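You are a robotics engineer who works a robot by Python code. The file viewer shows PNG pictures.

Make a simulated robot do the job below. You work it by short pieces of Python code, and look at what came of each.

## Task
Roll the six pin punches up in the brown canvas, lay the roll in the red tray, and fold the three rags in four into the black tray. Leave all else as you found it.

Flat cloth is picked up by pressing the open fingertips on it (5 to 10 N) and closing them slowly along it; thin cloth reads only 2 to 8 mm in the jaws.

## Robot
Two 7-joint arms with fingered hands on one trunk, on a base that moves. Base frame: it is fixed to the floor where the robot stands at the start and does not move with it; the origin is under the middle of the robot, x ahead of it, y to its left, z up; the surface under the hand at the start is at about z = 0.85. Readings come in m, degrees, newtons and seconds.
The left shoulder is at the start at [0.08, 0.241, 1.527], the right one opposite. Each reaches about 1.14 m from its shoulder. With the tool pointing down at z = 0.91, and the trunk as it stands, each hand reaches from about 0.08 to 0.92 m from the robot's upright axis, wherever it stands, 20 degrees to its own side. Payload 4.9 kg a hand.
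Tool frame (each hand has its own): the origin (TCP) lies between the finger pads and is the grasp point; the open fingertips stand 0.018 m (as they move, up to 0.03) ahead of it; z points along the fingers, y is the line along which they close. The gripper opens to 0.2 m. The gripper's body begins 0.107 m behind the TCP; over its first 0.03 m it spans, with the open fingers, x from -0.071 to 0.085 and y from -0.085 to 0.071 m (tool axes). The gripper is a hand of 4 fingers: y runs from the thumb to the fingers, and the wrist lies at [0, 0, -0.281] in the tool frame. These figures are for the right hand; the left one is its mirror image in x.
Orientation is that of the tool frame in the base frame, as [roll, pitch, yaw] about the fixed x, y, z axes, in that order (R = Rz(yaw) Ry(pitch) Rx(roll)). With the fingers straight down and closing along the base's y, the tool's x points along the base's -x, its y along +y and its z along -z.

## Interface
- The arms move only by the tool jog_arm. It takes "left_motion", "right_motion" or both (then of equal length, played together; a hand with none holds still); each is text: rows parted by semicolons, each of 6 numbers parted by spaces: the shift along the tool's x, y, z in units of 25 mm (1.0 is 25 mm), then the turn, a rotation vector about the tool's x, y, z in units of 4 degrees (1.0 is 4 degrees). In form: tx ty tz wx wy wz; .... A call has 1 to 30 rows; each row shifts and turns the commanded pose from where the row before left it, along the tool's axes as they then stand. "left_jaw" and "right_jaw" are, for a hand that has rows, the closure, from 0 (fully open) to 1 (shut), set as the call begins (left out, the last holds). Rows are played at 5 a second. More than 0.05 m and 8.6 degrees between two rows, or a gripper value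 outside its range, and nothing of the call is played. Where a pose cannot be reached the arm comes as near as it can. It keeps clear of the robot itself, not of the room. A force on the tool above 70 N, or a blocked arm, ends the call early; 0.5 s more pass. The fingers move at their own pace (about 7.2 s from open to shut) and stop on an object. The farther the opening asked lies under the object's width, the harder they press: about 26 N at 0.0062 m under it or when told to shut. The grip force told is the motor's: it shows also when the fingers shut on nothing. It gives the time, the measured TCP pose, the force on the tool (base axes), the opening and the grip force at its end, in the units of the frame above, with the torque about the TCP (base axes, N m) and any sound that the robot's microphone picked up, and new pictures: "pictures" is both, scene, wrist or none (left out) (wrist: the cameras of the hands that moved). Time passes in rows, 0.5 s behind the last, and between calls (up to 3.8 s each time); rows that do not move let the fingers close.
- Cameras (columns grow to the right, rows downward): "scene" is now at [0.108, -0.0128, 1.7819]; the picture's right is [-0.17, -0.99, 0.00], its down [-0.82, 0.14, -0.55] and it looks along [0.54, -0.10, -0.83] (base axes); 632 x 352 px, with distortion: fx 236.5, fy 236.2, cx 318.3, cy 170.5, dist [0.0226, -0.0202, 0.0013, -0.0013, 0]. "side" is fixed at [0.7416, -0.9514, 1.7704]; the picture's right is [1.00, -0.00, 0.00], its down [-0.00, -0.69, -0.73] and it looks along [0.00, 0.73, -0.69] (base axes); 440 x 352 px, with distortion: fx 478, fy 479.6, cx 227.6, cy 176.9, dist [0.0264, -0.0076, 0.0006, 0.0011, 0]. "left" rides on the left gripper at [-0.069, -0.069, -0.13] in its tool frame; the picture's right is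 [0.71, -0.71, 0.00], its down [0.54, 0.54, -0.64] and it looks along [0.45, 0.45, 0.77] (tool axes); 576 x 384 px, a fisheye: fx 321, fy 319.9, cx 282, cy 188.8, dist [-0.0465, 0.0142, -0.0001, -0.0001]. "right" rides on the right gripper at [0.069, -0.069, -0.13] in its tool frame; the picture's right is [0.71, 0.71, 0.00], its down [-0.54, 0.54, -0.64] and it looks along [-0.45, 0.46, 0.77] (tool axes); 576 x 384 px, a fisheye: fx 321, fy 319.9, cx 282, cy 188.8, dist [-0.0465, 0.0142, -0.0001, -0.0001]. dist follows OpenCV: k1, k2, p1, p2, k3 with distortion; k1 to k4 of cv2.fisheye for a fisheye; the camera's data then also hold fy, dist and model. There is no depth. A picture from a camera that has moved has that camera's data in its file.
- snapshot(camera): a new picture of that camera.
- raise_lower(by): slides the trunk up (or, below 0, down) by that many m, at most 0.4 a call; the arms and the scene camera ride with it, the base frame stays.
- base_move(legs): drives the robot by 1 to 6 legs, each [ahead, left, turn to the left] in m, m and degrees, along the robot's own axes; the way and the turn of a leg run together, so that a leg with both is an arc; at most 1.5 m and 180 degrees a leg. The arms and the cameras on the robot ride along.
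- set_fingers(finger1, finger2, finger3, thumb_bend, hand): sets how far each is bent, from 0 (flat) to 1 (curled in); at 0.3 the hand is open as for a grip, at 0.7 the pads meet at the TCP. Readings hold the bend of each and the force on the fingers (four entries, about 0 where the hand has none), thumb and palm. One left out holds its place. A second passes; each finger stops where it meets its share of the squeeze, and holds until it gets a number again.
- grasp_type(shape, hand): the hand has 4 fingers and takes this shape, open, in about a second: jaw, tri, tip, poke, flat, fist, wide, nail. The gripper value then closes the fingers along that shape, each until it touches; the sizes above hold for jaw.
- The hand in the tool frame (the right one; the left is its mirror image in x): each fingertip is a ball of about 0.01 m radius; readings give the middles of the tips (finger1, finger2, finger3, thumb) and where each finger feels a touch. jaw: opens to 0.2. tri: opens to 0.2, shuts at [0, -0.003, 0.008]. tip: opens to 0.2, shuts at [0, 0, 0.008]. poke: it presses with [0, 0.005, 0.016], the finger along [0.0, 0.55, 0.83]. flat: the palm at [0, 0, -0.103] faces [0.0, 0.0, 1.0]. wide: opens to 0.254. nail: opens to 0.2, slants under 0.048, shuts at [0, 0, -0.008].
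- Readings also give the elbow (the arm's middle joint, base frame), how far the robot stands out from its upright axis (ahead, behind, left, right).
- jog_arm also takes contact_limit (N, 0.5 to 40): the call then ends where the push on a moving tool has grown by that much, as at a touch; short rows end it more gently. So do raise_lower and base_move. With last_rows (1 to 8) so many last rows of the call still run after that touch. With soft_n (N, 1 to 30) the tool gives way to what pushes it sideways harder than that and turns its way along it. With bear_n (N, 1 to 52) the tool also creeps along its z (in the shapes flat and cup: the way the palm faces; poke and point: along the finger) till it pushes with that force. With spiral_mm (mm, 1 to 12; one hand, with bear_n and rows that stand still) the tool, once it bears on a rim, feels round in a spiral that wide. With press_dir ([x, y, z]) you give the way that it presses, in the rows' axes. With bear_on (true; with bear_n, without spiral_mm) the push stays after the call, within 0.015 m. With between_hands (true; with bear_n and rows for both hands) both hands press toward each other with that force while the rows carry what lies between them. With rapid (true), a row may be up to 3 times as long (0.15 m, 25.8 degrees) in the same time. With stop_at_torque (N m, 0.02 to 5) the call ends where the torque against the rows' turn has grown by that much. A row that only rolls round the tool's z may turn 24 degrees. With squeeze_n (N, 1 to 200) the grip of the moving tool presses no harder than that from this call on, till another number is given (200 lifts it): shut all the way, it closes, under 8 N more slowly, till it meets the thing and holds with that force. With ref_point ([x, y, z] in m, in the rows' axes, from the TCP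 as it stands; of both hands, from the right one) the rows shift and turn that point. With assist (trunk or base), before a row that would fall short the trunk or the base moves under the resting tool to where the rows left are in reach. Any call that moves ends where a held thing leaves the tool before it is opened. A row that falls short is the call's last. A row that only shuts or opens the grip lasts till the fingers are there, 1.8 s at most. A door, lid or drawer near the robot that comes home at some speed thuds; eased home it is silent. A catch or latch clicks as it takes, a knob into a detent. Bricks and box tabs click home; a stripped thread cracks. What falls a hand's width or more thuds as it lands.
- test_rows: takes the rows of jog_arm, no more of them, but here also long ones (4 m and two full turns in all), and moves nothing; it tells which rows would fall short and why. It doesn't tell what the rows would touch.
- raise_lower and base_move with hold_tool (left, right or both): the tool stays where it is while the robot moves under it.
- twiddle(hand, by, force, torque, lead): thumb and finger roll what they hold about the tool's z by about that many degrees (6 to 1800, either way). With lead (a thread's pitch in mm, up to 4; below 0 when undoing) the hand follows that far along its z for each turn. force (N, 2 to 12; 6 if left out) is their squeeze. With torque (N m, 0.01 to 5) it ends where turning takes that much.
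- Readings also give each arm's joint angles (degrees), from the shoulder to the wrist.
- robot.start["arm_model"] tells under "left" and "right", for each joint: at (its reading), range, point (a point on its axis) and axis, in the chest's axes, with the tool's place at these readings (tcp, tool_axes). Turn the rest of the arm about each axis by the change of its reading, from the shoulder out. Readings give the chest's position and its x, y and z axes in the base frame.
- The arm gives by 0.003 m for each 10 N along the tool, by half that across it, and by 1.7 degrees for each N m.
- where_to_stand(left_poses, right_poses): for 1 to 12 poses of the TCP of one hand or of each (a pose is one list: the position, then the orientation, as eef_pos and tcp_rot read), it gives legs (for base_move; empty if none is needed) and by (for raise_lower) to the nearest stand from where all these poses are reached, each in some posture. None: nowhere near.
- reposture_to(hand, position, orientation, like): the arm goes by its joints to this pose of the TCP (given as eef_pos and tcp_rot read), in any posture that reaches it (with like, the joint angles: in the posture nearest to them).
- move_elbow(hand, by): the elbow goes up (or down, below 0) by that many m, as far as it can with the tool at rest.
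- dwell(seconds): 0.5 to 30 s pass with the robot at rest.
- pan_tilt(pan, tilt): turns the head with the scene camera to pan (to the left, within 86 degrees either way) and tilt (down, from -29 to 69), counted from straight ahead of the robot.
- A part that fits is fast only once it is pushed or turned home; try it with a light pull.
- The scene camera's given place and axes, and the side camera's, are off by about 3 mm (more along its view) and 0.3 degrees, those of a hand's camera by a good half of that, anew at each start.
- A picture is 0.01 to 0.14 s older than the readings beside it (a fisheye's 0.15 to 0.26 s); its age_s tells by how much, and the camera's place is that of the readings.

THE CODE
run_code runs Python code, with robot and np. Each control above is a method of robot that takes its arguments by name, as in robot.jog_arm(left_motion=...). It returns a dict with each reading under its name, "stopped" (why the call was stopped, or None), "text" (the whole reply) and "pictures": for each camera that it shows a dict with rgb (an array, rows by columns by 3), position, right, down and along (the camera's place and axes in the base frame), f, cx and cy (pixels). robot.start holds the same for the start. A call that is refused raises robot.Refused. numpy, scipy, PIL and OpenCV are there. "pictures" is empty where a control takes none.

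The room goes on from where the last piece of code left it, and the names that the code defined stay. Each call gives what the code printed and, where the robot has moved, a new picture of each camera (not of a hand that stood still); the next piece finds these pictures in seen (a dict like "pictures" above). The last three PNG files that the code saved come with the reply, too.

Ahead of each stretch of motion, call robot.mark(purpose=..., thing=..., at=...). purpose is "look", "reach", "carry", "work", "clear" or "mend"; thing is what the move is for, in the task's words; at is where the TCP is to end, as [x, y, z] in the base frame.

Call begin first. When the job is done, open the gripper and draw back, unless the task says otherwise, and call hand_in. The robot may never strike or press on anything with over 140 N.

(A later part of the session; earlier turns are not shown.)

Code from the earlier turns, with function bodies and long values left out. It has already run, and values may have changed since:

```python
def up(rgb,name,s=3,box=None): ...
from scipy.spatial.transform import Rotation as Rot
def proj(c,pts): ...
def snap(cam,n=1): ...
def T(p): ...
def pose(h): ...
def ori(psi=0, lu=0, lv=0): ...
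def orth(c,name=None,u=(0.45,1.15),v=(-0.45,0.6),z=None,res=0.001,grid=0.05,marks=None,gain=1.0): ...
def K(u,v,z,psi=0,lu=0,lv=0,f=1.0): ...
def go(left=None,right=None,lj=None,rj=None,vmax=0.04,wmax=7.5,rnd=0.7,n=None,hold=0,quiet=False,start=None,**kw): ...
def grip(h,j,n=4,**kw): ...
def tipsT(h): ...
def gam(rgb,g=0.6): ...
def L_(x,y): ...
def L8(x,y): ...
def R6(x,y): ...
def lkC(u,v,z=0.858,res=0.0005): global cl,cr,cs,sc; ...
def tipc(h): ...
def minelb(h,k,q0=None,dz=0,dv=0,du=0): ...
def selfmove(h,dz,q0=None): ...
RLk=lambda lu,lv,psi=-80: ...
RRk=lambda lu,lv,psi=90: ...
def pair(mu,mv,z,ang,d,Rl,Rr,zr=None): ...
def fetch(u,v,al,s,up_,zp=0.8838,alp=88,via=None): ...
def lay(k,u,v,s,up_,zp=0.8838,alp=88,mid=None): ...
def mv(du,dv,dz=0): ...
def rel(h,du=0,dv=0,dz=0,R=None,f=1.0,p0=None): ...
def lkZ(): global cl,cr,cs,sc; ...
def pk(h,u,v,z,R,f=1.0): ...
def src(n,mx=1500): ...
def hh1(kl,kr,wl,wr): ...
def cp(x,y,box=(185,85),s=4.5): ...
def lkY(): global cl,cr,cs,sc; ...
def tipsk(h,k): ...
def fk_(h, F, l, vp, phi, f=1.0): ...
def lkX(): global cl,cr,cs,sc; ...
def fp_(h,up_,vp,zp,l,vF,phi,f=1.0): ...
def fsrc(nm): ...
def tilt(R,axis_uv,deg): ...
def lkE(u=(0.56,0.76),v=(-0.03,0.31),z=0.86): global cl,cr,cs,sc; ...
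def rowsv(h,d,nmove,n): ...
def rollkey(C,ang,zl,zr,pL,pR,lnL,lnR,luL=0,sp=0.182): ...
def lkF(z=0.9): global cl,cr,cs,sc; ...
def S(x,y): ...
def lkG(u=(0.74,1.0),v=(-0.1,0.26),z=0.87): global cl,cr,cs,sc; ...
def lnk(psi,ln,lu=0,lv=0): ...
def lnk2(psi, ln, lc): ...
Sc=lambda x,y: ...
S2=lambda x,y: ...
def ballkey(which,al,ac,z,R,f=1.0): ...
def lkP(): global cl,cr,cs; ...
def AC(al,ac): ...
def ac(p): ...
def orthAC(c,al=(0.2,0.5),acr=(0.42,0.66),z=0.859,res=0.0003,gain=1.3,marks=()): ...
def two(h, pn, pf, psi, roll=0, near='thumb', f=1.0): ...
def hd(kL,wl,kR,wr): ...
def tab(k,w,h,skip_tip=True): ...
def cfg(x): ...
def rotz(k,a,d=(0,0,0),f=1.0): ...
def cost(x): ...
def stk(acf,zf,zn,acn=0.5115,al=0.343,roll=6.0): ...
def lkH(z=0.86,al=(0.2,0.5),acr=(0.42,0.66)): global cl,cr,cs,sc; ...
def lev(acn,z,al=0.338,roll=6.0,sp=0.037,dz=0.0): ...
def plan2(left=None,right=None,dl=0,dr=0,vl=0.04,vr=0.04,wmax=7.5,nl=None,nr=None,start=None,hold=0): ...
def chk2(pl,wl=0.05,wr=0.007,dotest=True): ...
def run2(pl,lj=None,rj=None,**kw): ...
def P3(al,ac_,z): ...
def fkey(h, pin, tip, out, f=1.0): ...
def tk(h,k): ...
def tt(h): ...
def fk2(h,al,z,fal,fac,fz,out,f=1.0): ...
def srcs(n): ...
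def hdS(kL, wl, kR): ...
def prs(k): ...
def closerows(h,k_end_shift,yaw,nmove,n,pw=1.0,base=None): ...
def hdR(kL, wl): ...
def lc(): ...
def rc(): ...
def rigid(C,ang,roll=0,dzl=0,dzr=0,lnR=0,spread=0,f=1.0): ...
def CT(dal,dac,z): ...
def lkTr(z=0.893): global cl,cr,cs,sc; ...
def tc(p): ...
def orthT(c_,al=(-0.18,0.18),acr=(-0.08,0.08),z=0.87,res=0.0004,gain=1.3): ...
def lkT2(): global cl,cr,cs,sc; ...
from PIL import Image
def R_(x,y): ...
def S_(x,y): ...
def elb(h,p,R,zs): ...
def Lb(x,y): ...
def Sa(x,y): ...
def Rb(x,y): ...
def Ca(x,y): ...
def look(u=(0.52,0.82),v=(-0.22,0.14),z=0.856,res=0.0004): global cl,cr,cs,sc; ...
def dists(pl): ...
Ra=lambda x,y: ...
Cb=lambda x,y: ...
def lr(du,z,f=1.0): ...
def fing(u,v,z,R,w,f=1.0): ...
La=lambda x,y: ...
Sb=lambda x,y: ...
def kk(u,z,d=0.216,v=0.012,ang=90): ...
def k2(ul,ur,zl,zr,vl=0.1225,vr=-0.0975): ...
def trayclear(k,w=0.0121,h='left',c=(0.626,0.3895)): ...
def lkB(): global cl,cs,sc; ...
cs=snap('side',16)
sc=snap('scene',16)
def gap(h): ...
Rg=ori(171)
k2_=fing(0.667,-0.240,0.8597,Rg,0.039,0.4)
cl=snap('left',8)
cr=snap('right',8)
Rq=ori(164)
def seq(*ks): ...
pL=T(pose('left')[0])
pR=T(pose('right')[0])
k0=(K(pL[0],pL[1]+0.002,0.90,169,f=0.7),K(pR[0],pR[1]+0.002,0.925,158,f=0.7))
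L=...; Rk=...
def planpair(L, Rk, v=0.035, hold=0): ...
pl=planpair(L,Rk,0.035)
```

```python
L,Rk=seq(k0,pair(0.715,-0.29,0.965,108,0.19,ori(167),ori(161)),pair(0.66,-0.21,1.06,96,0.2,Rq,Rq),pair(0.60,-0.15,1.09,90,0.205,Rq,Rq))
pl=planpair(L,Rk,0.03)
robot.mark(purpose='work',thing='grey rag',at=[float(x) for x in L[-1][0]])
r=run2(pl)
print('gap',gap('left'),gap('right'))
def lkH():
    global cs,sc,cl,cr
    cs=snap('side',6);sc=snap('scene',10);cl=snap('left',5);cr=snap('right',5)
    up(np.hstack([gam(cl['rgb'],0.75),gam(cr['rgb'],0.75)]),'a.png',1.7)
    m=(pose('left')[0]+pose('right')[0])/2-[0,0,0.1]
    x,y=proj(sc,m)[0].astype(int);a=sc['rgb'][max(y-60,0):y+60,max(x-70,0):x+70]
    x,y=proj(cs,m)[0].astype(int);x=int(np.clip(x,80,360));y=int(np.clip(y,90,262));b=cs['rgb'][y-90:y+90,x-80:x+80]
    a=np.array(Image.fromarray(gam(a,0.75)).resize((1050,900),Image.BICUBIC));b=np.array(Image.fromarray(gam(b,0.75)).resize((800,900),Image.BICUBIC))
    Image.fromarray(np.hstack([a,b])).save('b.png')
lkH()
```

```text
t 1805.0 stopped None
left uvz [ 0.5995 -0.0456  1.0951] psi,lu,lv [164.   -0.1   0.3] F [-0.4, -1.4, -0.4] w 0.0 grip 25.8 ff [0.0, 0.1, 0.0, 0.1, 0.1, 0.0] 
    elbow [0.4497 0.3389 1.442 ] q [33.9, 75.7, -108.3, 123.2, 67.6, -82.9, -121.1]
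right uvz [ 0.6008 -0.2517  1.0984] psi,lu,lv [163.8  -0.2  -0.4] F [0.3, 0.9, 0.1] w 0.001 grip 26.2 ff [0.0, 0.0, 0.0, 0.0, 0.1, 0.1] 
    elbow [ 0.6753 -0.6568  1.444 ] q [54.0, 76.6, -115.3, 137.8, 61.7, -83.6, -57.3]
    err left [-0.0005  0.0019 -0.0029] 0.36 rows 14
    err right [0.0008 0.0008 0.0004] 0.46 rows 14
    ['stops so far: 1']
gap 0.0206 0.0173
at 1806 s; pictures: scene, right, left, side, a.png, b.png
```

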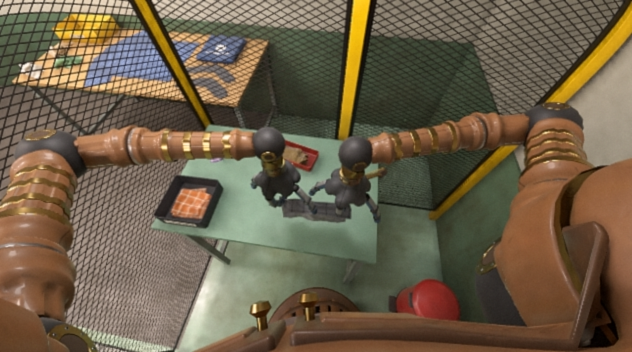

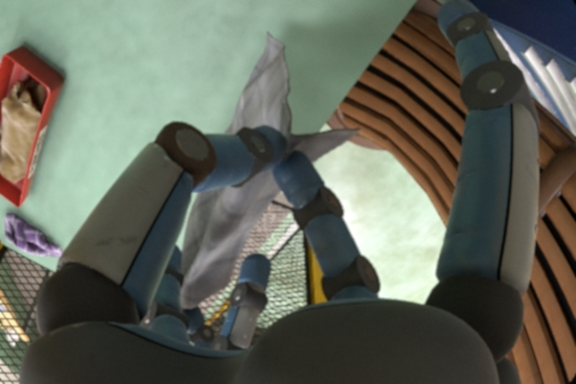

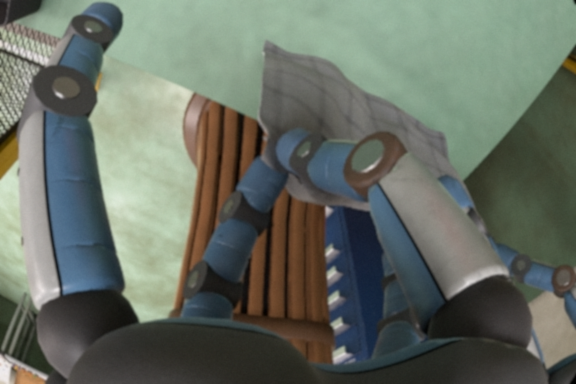

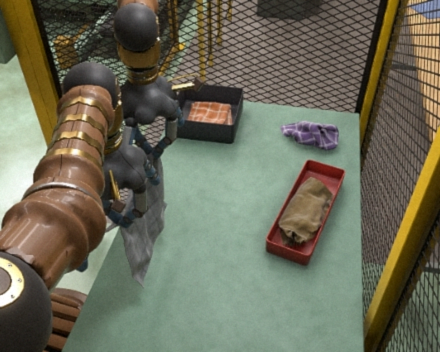

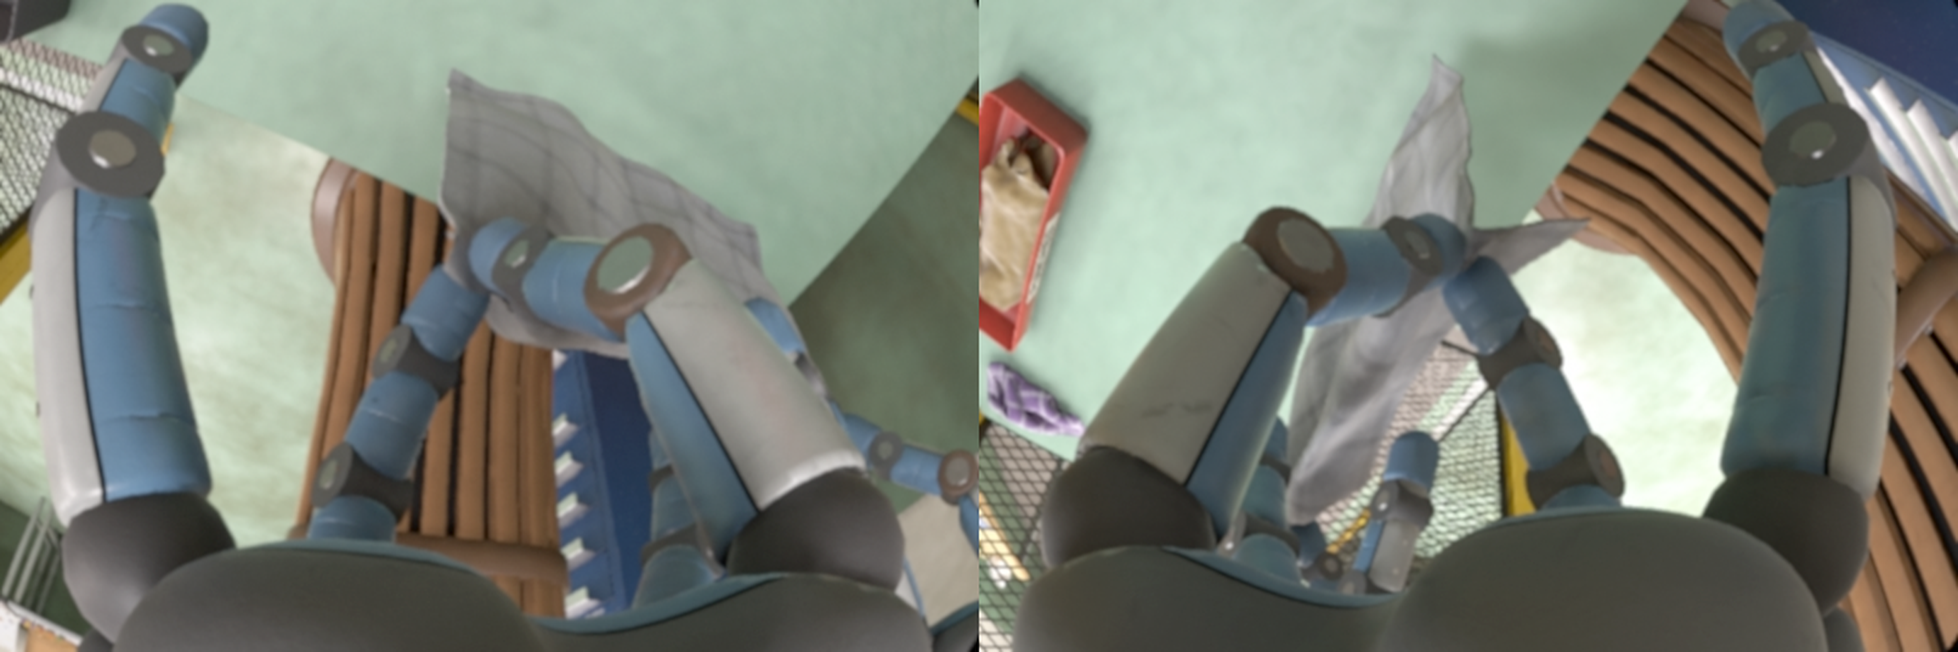

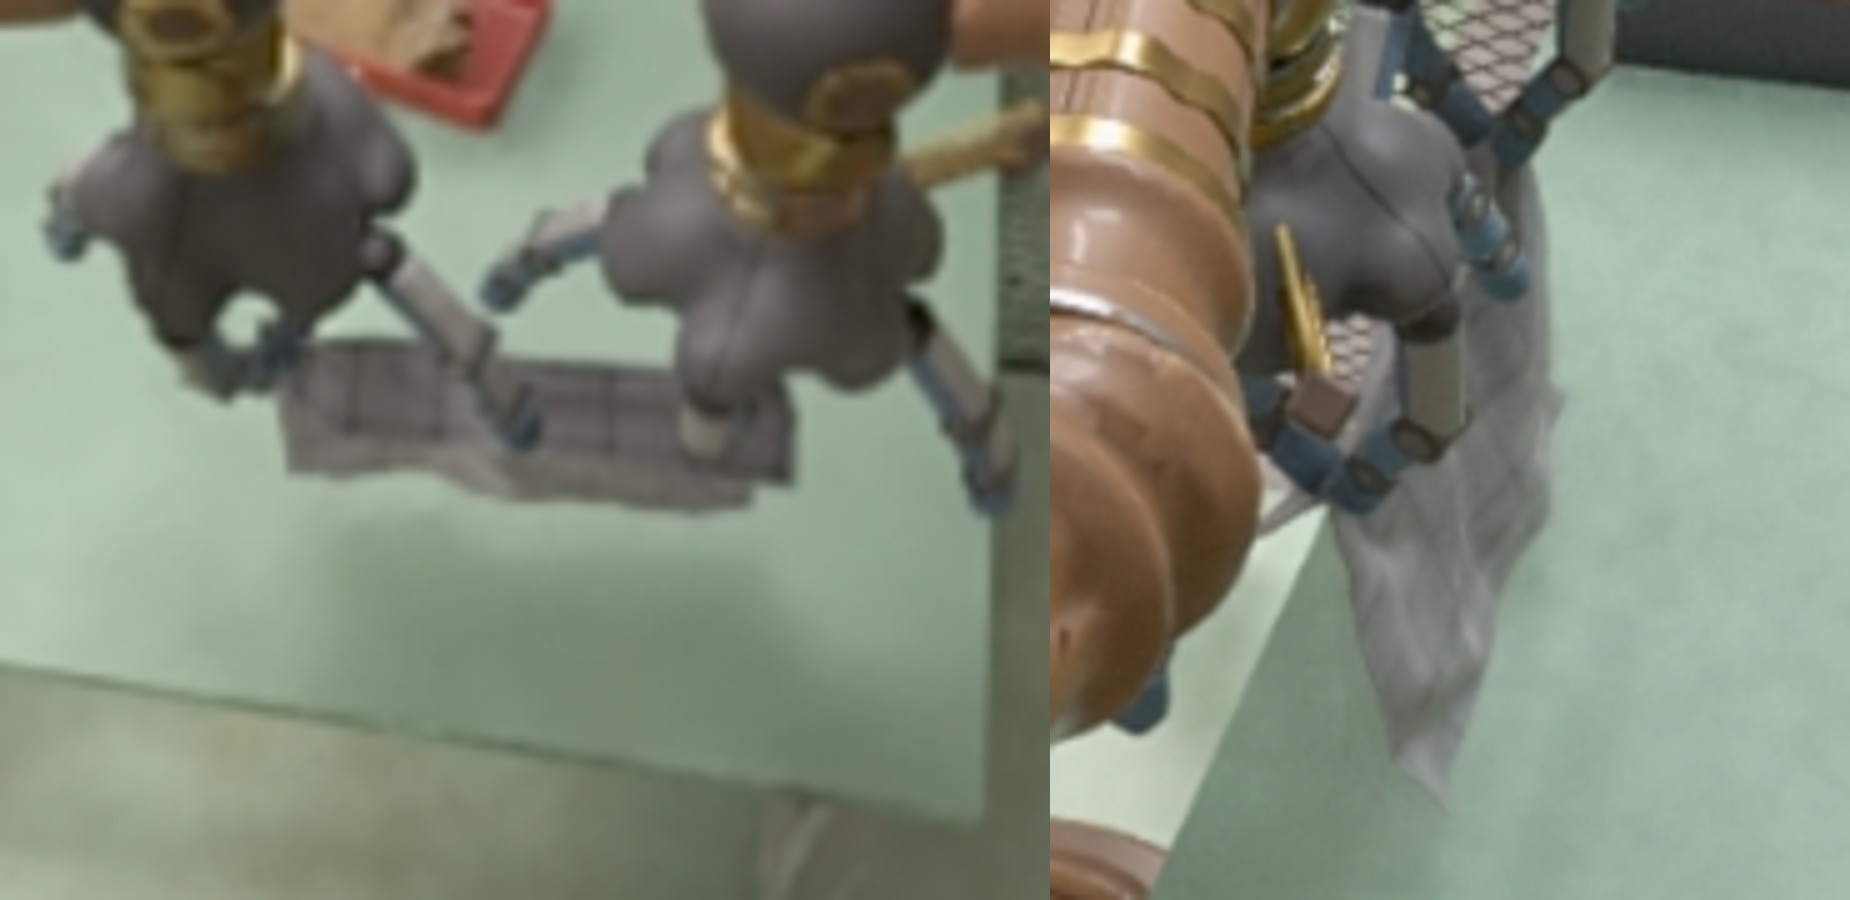

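```python
VC=-0.03
L,Rk=seq(kk(0.52,1.085,0.207,-0.09),kk(0.464,1.06,0.208,-0.045),kk(0.46,1.005,0.208,VC),kk(0.51,0.955,0.208,VC),kk(0.60,0.918,0.208,VC),kk(0.76,0.904,0.208,VC))
pl=planpair(L,Rk,0.028)
dists(pl);chk2(pl,wl=0.005,wr=0.005)
```

```text
d [206, 206, 207, 207, 207, 208, 208, 208, 208, 208, 208, 208, 208, 208, 208, 208, 208, 208, 208, 208, 208, 208]
hand-hand [32, 32, 32, 31, 31, 31, 31, 31, 31, 31, 31, 31, 31, 31, 31, 31, 31, 31, 31, 31, 31, 31]
left black,red,table,lf,bf [ 64.8  91.5  43.  340.2 262.7] [17 21 21 10 21]
   elbow v 0.293 0.429 q [  28.   68. -113.   80.   70.  -65. -154.]
right black,red,table,lf,bf [272.3  75.3  43.  548.2 297.9] [17 21 21 10 21]
   elbow v -0.65 -0.487 q [  33.   66. -116.   91.   64.  -67.  -77.]
every row is in reach
at 1806 s; pictures: scene, side
```

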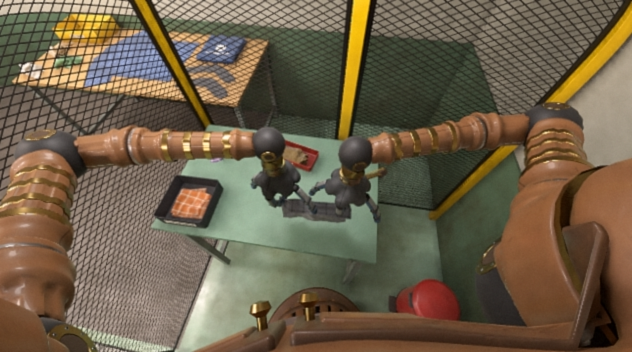

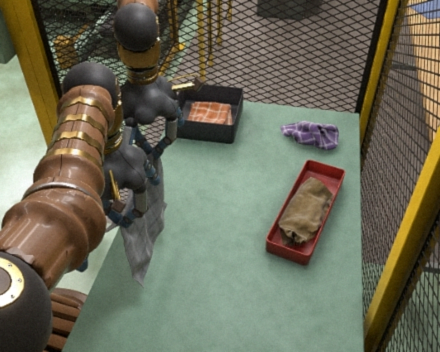

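```python
robot.mark(purpose='work',thing='grey rag',at=[float(x) for x in L[-1][0]])
r=run2(pl)
print('gap',gap('left'),gap('right'))
look(u=(0.50,0.84),v=(-0.21,0.16),z=0.853)
```

```text
t 1810.9 stopped None
left uvz [0.7596 0.0743 0.9116] psi,lu,lv [164.    0.5  -0.1] F [0.5, -0.9, 0.2] w 0.0 grip 25.6 ff [0.0, 0.0, 0.0, 0.0, 0.1, 0.0] 
    elbow [0.4595 0.2959 1.381 ] q [28.9, 67.5, -112.9, 80.9, 69.4, -65.8, -153.0]
right uvz [ 0.7595 -0.1342  0.9114] psi,lu,lv [164.    0.2   0.3] F [1.0, 1.2, 0.3] w 0.001 grip 25.8 ff [0.1, 0.0, 0.0, 0.1, 0.0, 0.0] 
    elbow [ 0.7011 -0.5077  1.37  ] q [33.8, 66.3, -115.8, 92.3, 63.0, -67.7, -76.4]
    err left [-0.0004  0.0003 -0.0004] 0.5 rows 22
    err right [-0.0005 -0.0002 -0.0006] 0.32 rows 22
    ['stops so far: 1']
gap 0.0206 0.0173
at 1811 s; pictures: scene, right, left, side, a.png, b.png, c.png
```

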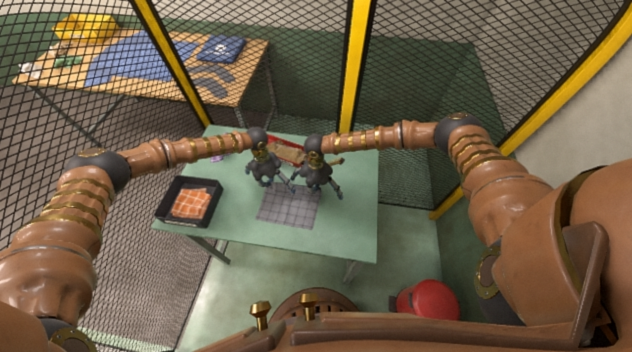

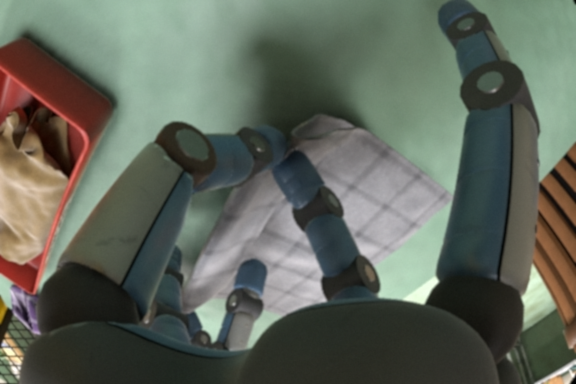

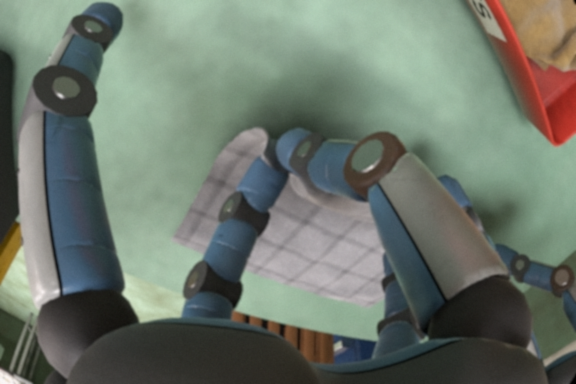

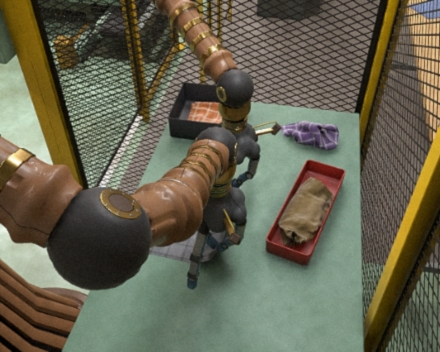

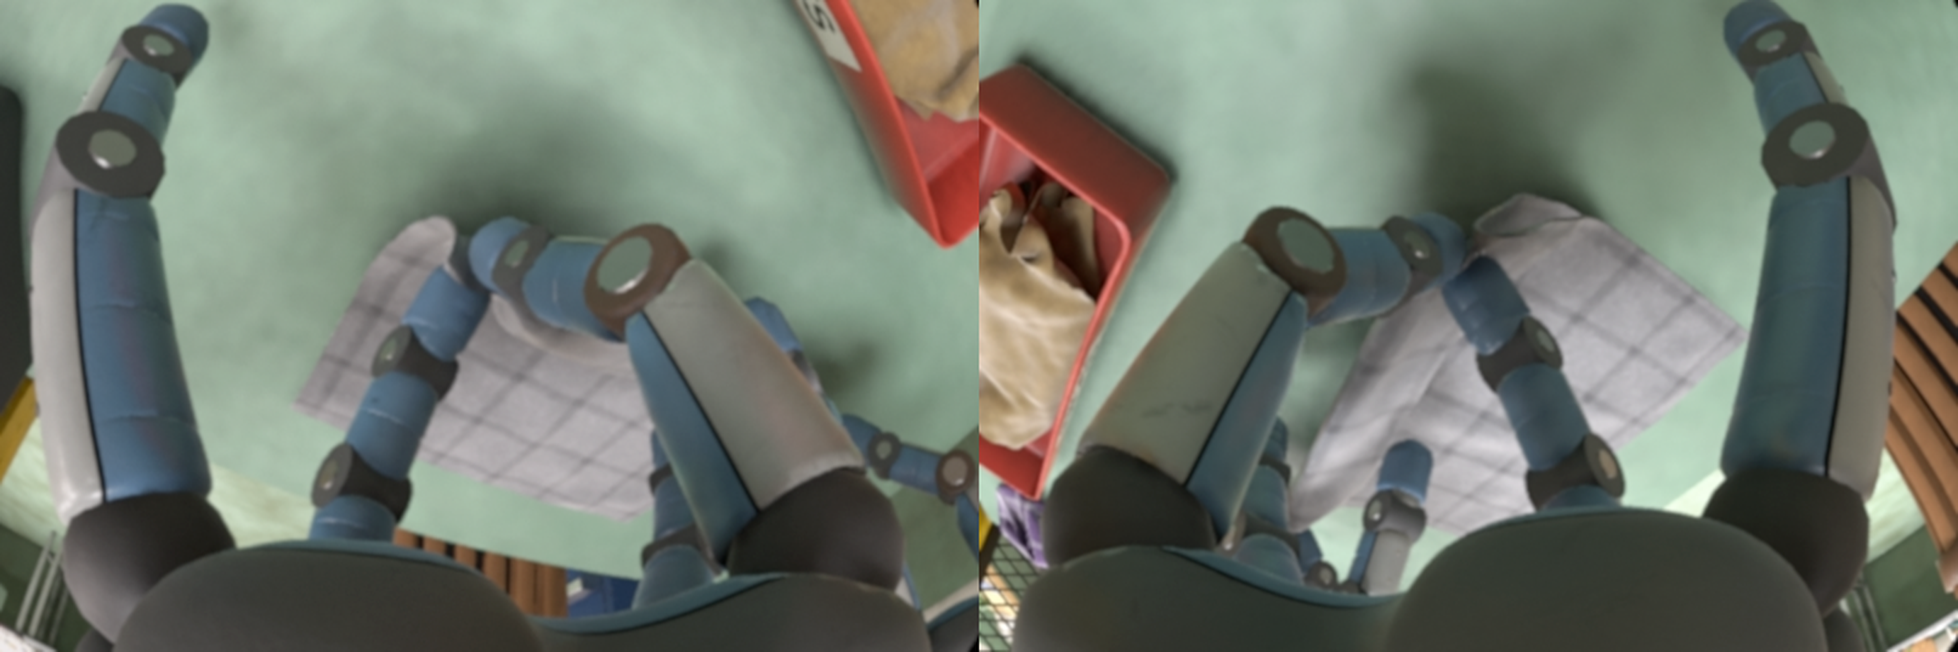

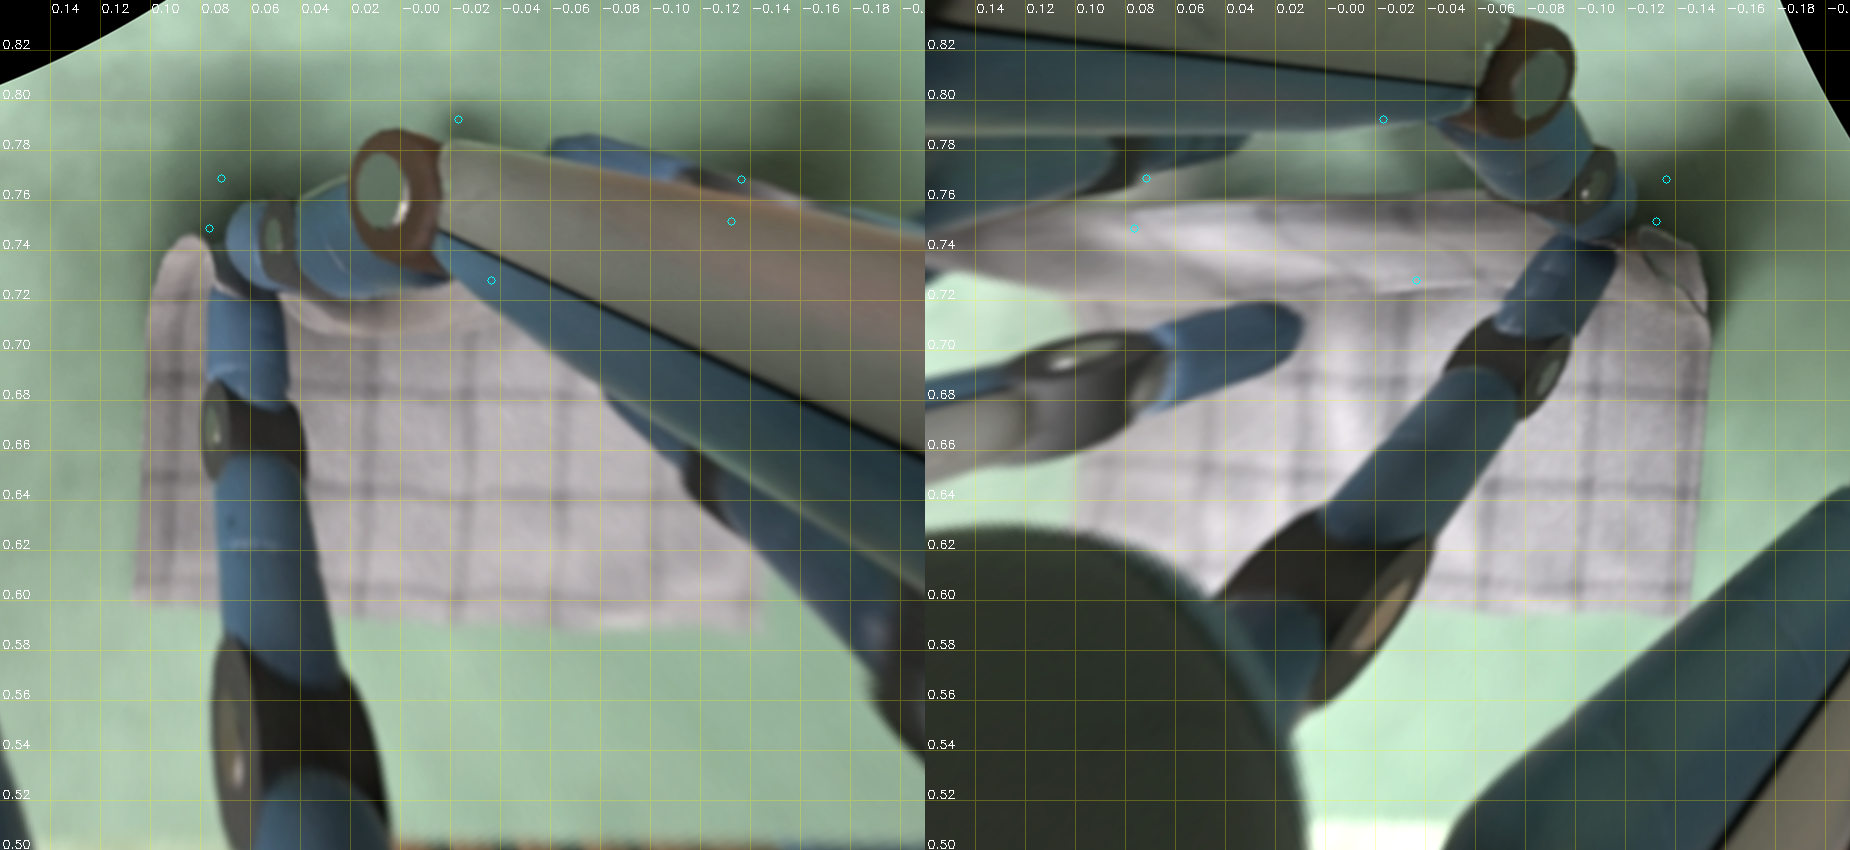

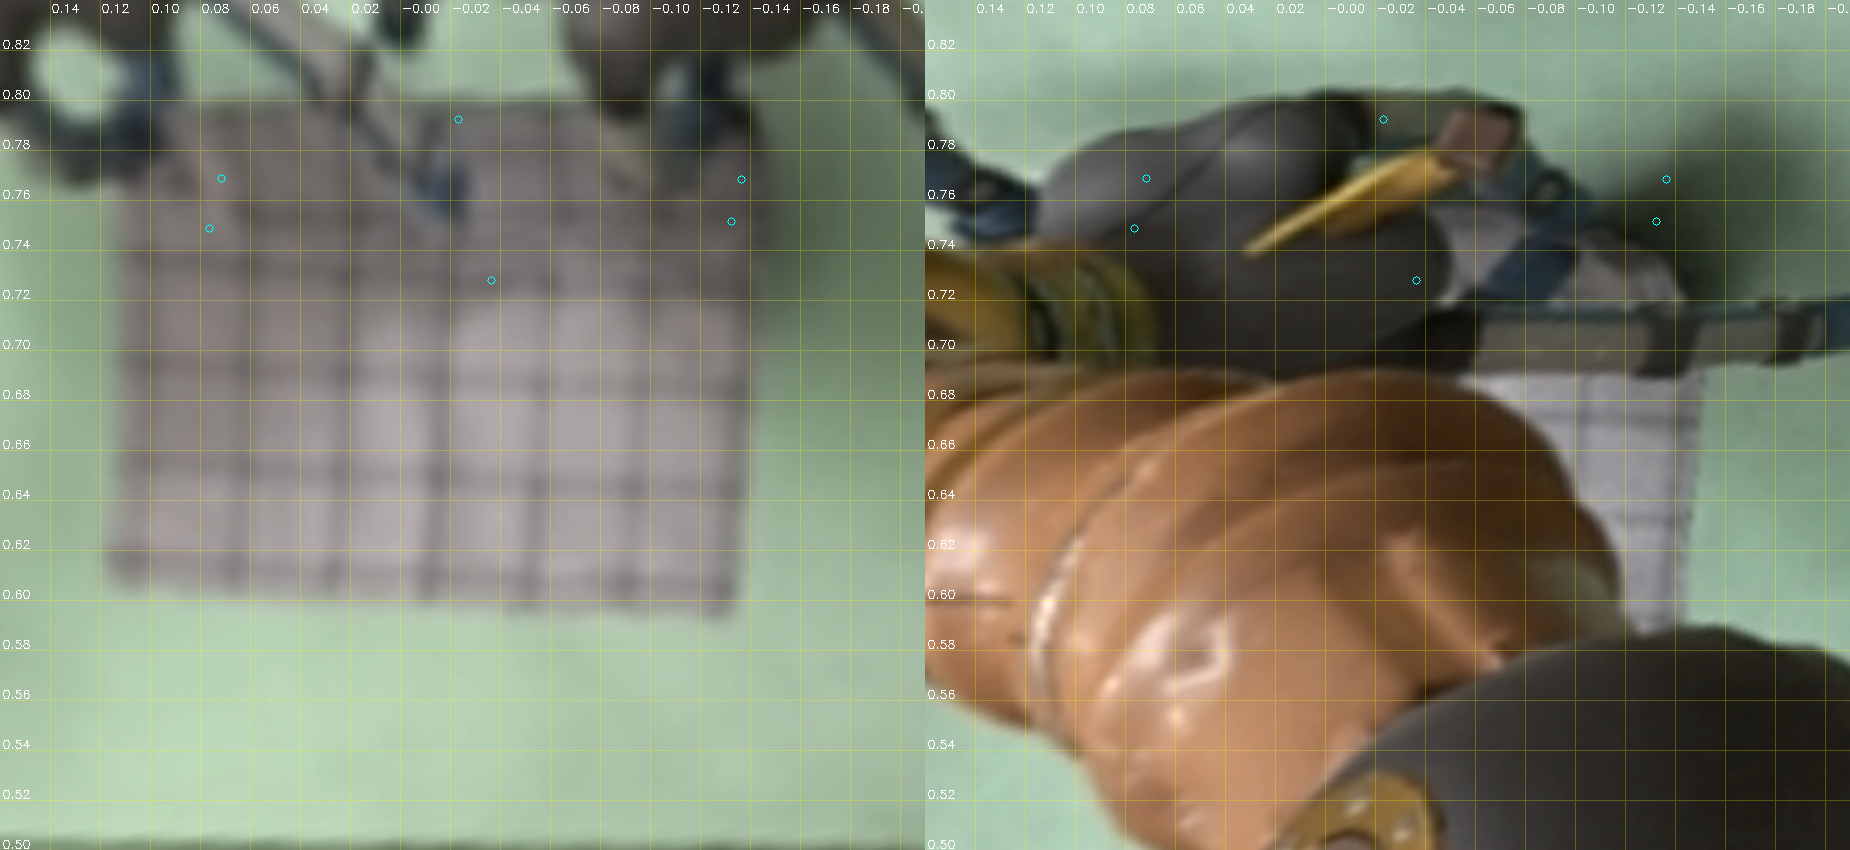

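```python
L,Rk=seq(k2(0.72,0.71,0.908,0.914,0.078,-0.131),k2(0.685,0.668,0.901,0.905,0.081,-0.128),k2(0.663,0.644,0.890,0.890,0.082,-0.127))
pl=planpair(L,Rk,0.014,hold=1)
dists(pl);print([int(1000*hd(a,0.005,b,0.005)) for a,b in zip(pl['left'][1],pl['right'][1])])
robot.mark(purpose='work',thing='grey rag',at=[float(x) for x in L[-1][0]])
r=run2(pl)
print('gap',gap('left'),gap('right'))
look(u=(0.54,0.80),v=(-0.19,0.14),z=0.855,res=0.00035)
```

```text
d [209, 209, 209, 209, 209, 209, 210, 210, 210, 210, 210, 210]
[30, 28, 26, 24, 22, 20, 18, 16, 15, 14, 14, 14]
t 1814.8 stopped None
left uvz [0.6637 0.0819 0.8978] psi,lu,lv [164.1   0.   -0. ] F [-0.2, -1.7, -0.6] w 0.0 grip 26.1 ff [0.0, 0.0, 0.0, 0.0, 0.0, 0.0] 
    elbow [0.404  0.3438 1.376 ] q [38.9, 67.4, -120.6, 96.1, 61.2, -64.7, -144.0]
right uvz [ 0.6441 -0.1277  0.8979] psi,lu,lv [163.9  -0.2  -0.3] F [0.0, 0.4, -1.8] w 0.001 grip 25.8 ff [0.0, 0.1, 0.1, 0.0, 0.1, 0.1] 
    elbow [ 0.6863 -0.5105  1.343 ] q [34.5, 62.8, -121.4, 104.4, 53.1, -70.1, -61.5]
    err left [ 0.0007 -0.0001 -0.0002] 0.1 rows 12
    err right [ 0.0001 -0.0007 -0.0001] 0.33 rows 12
    ['stops so far: 1']
gap 0.0206 0.0173
at 1815 s; pictures: scene, right, left, side, a.png, b.png, c.png
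```

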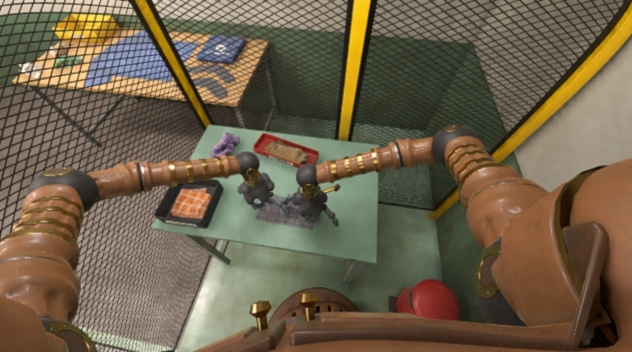

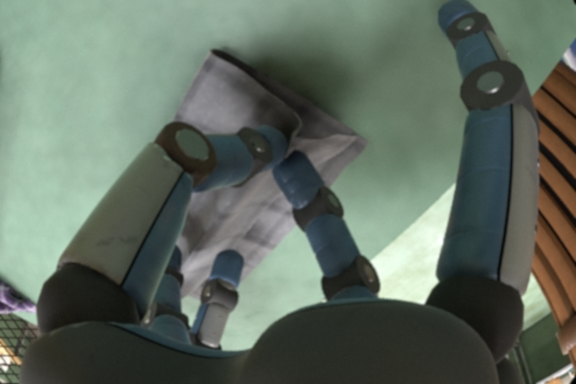

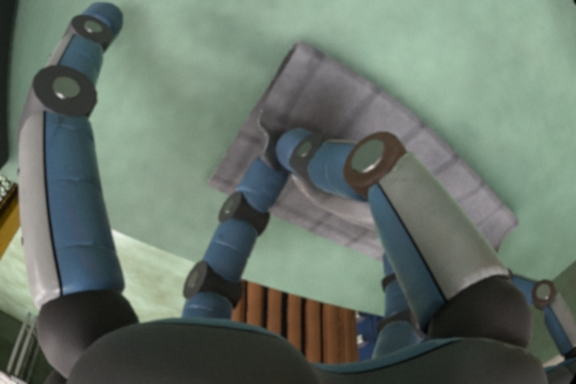

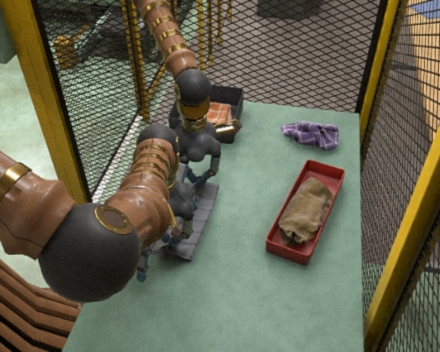

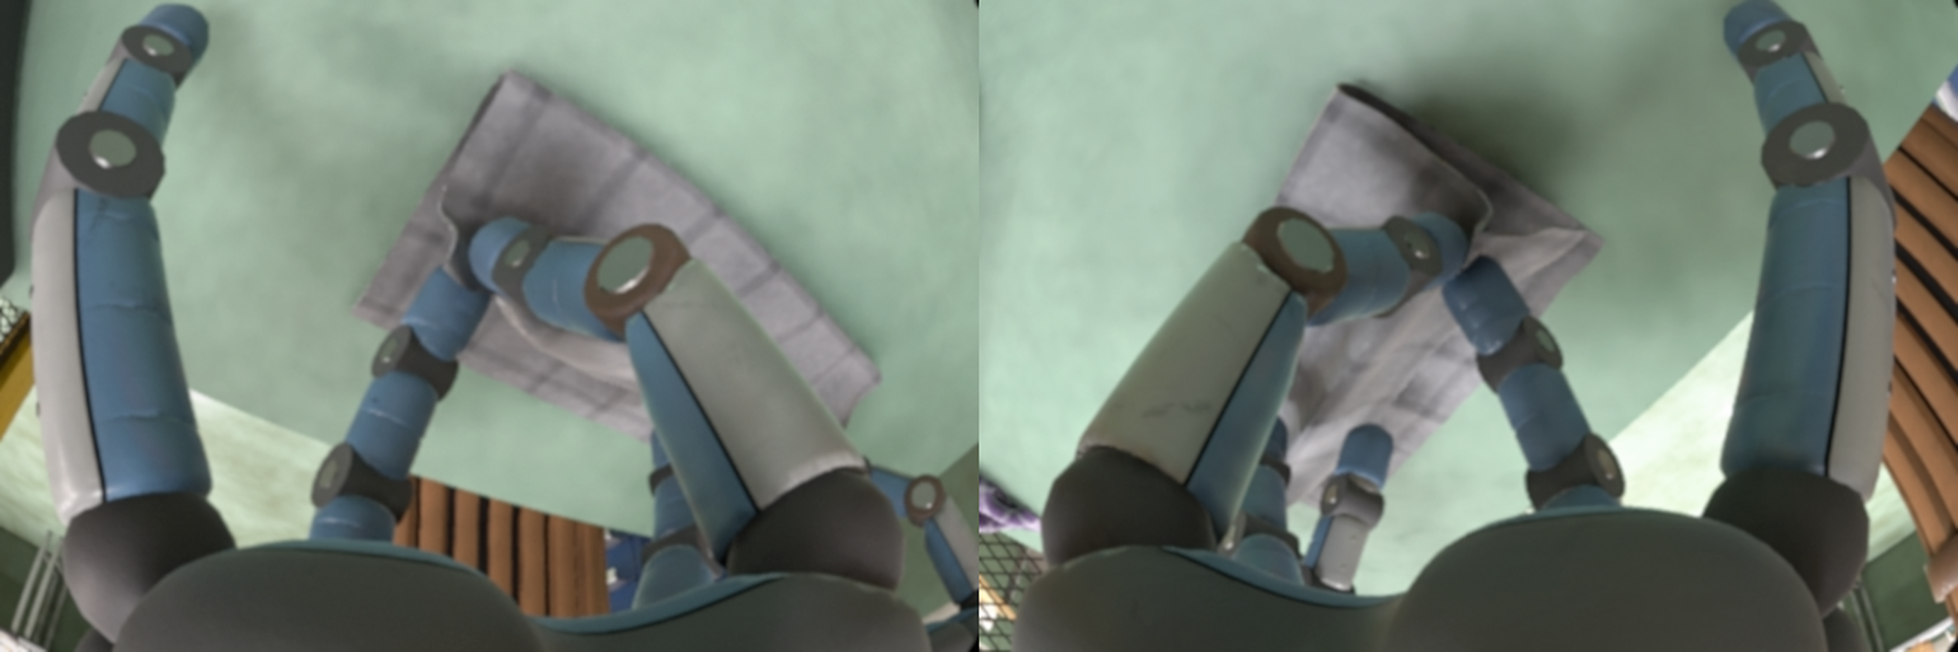

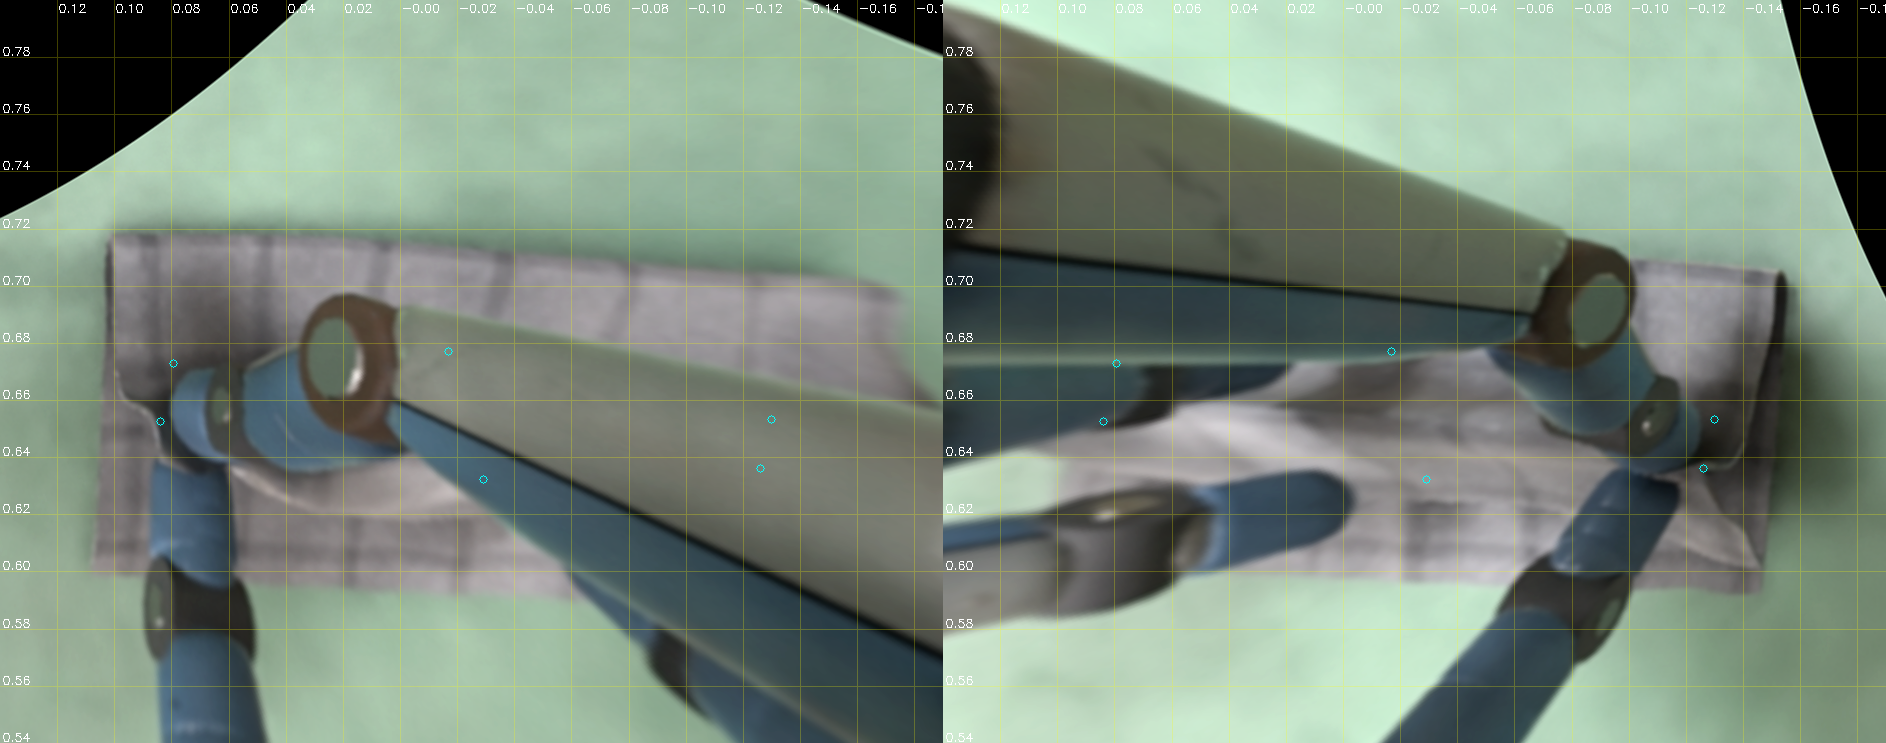

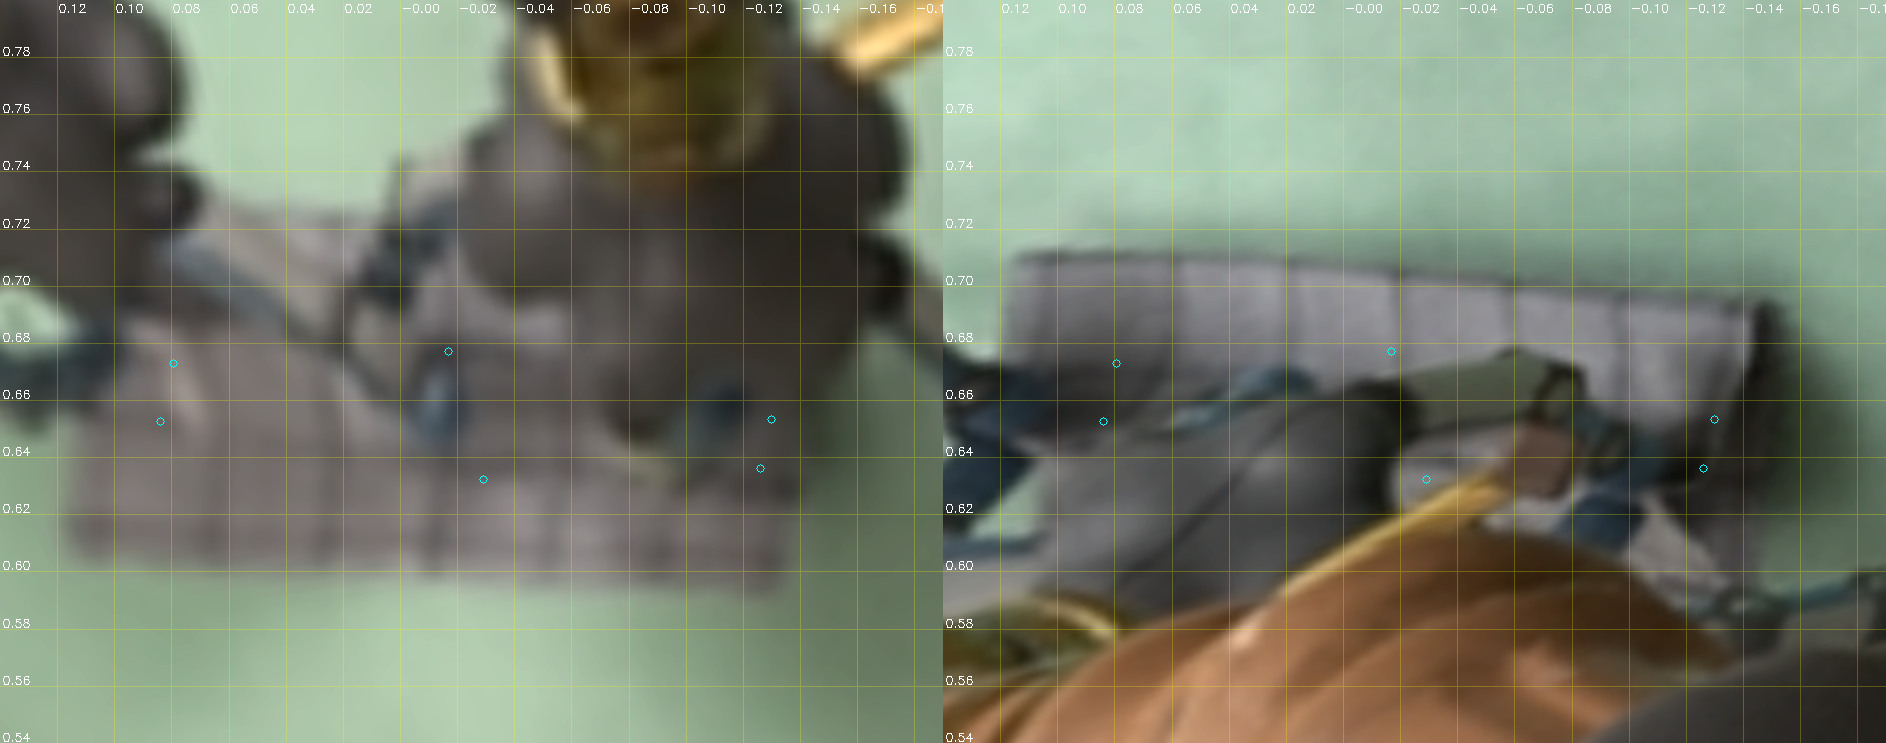

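```python
cl=snap('left',16);cr=snap('right',16);sc=snap('scene',24)
up(gam(cl['rgb'][80:260,195:395],0.65),'a.png',7)
up(gam(cr['rgb'][100:310,170:380],0.65),'b.png',6)
up(gam(sc['rgb'][180:240,245:335],0.65),'c.png',16)
```

```text
at 1815 s; pictures: a.png, b.png, c.png
```

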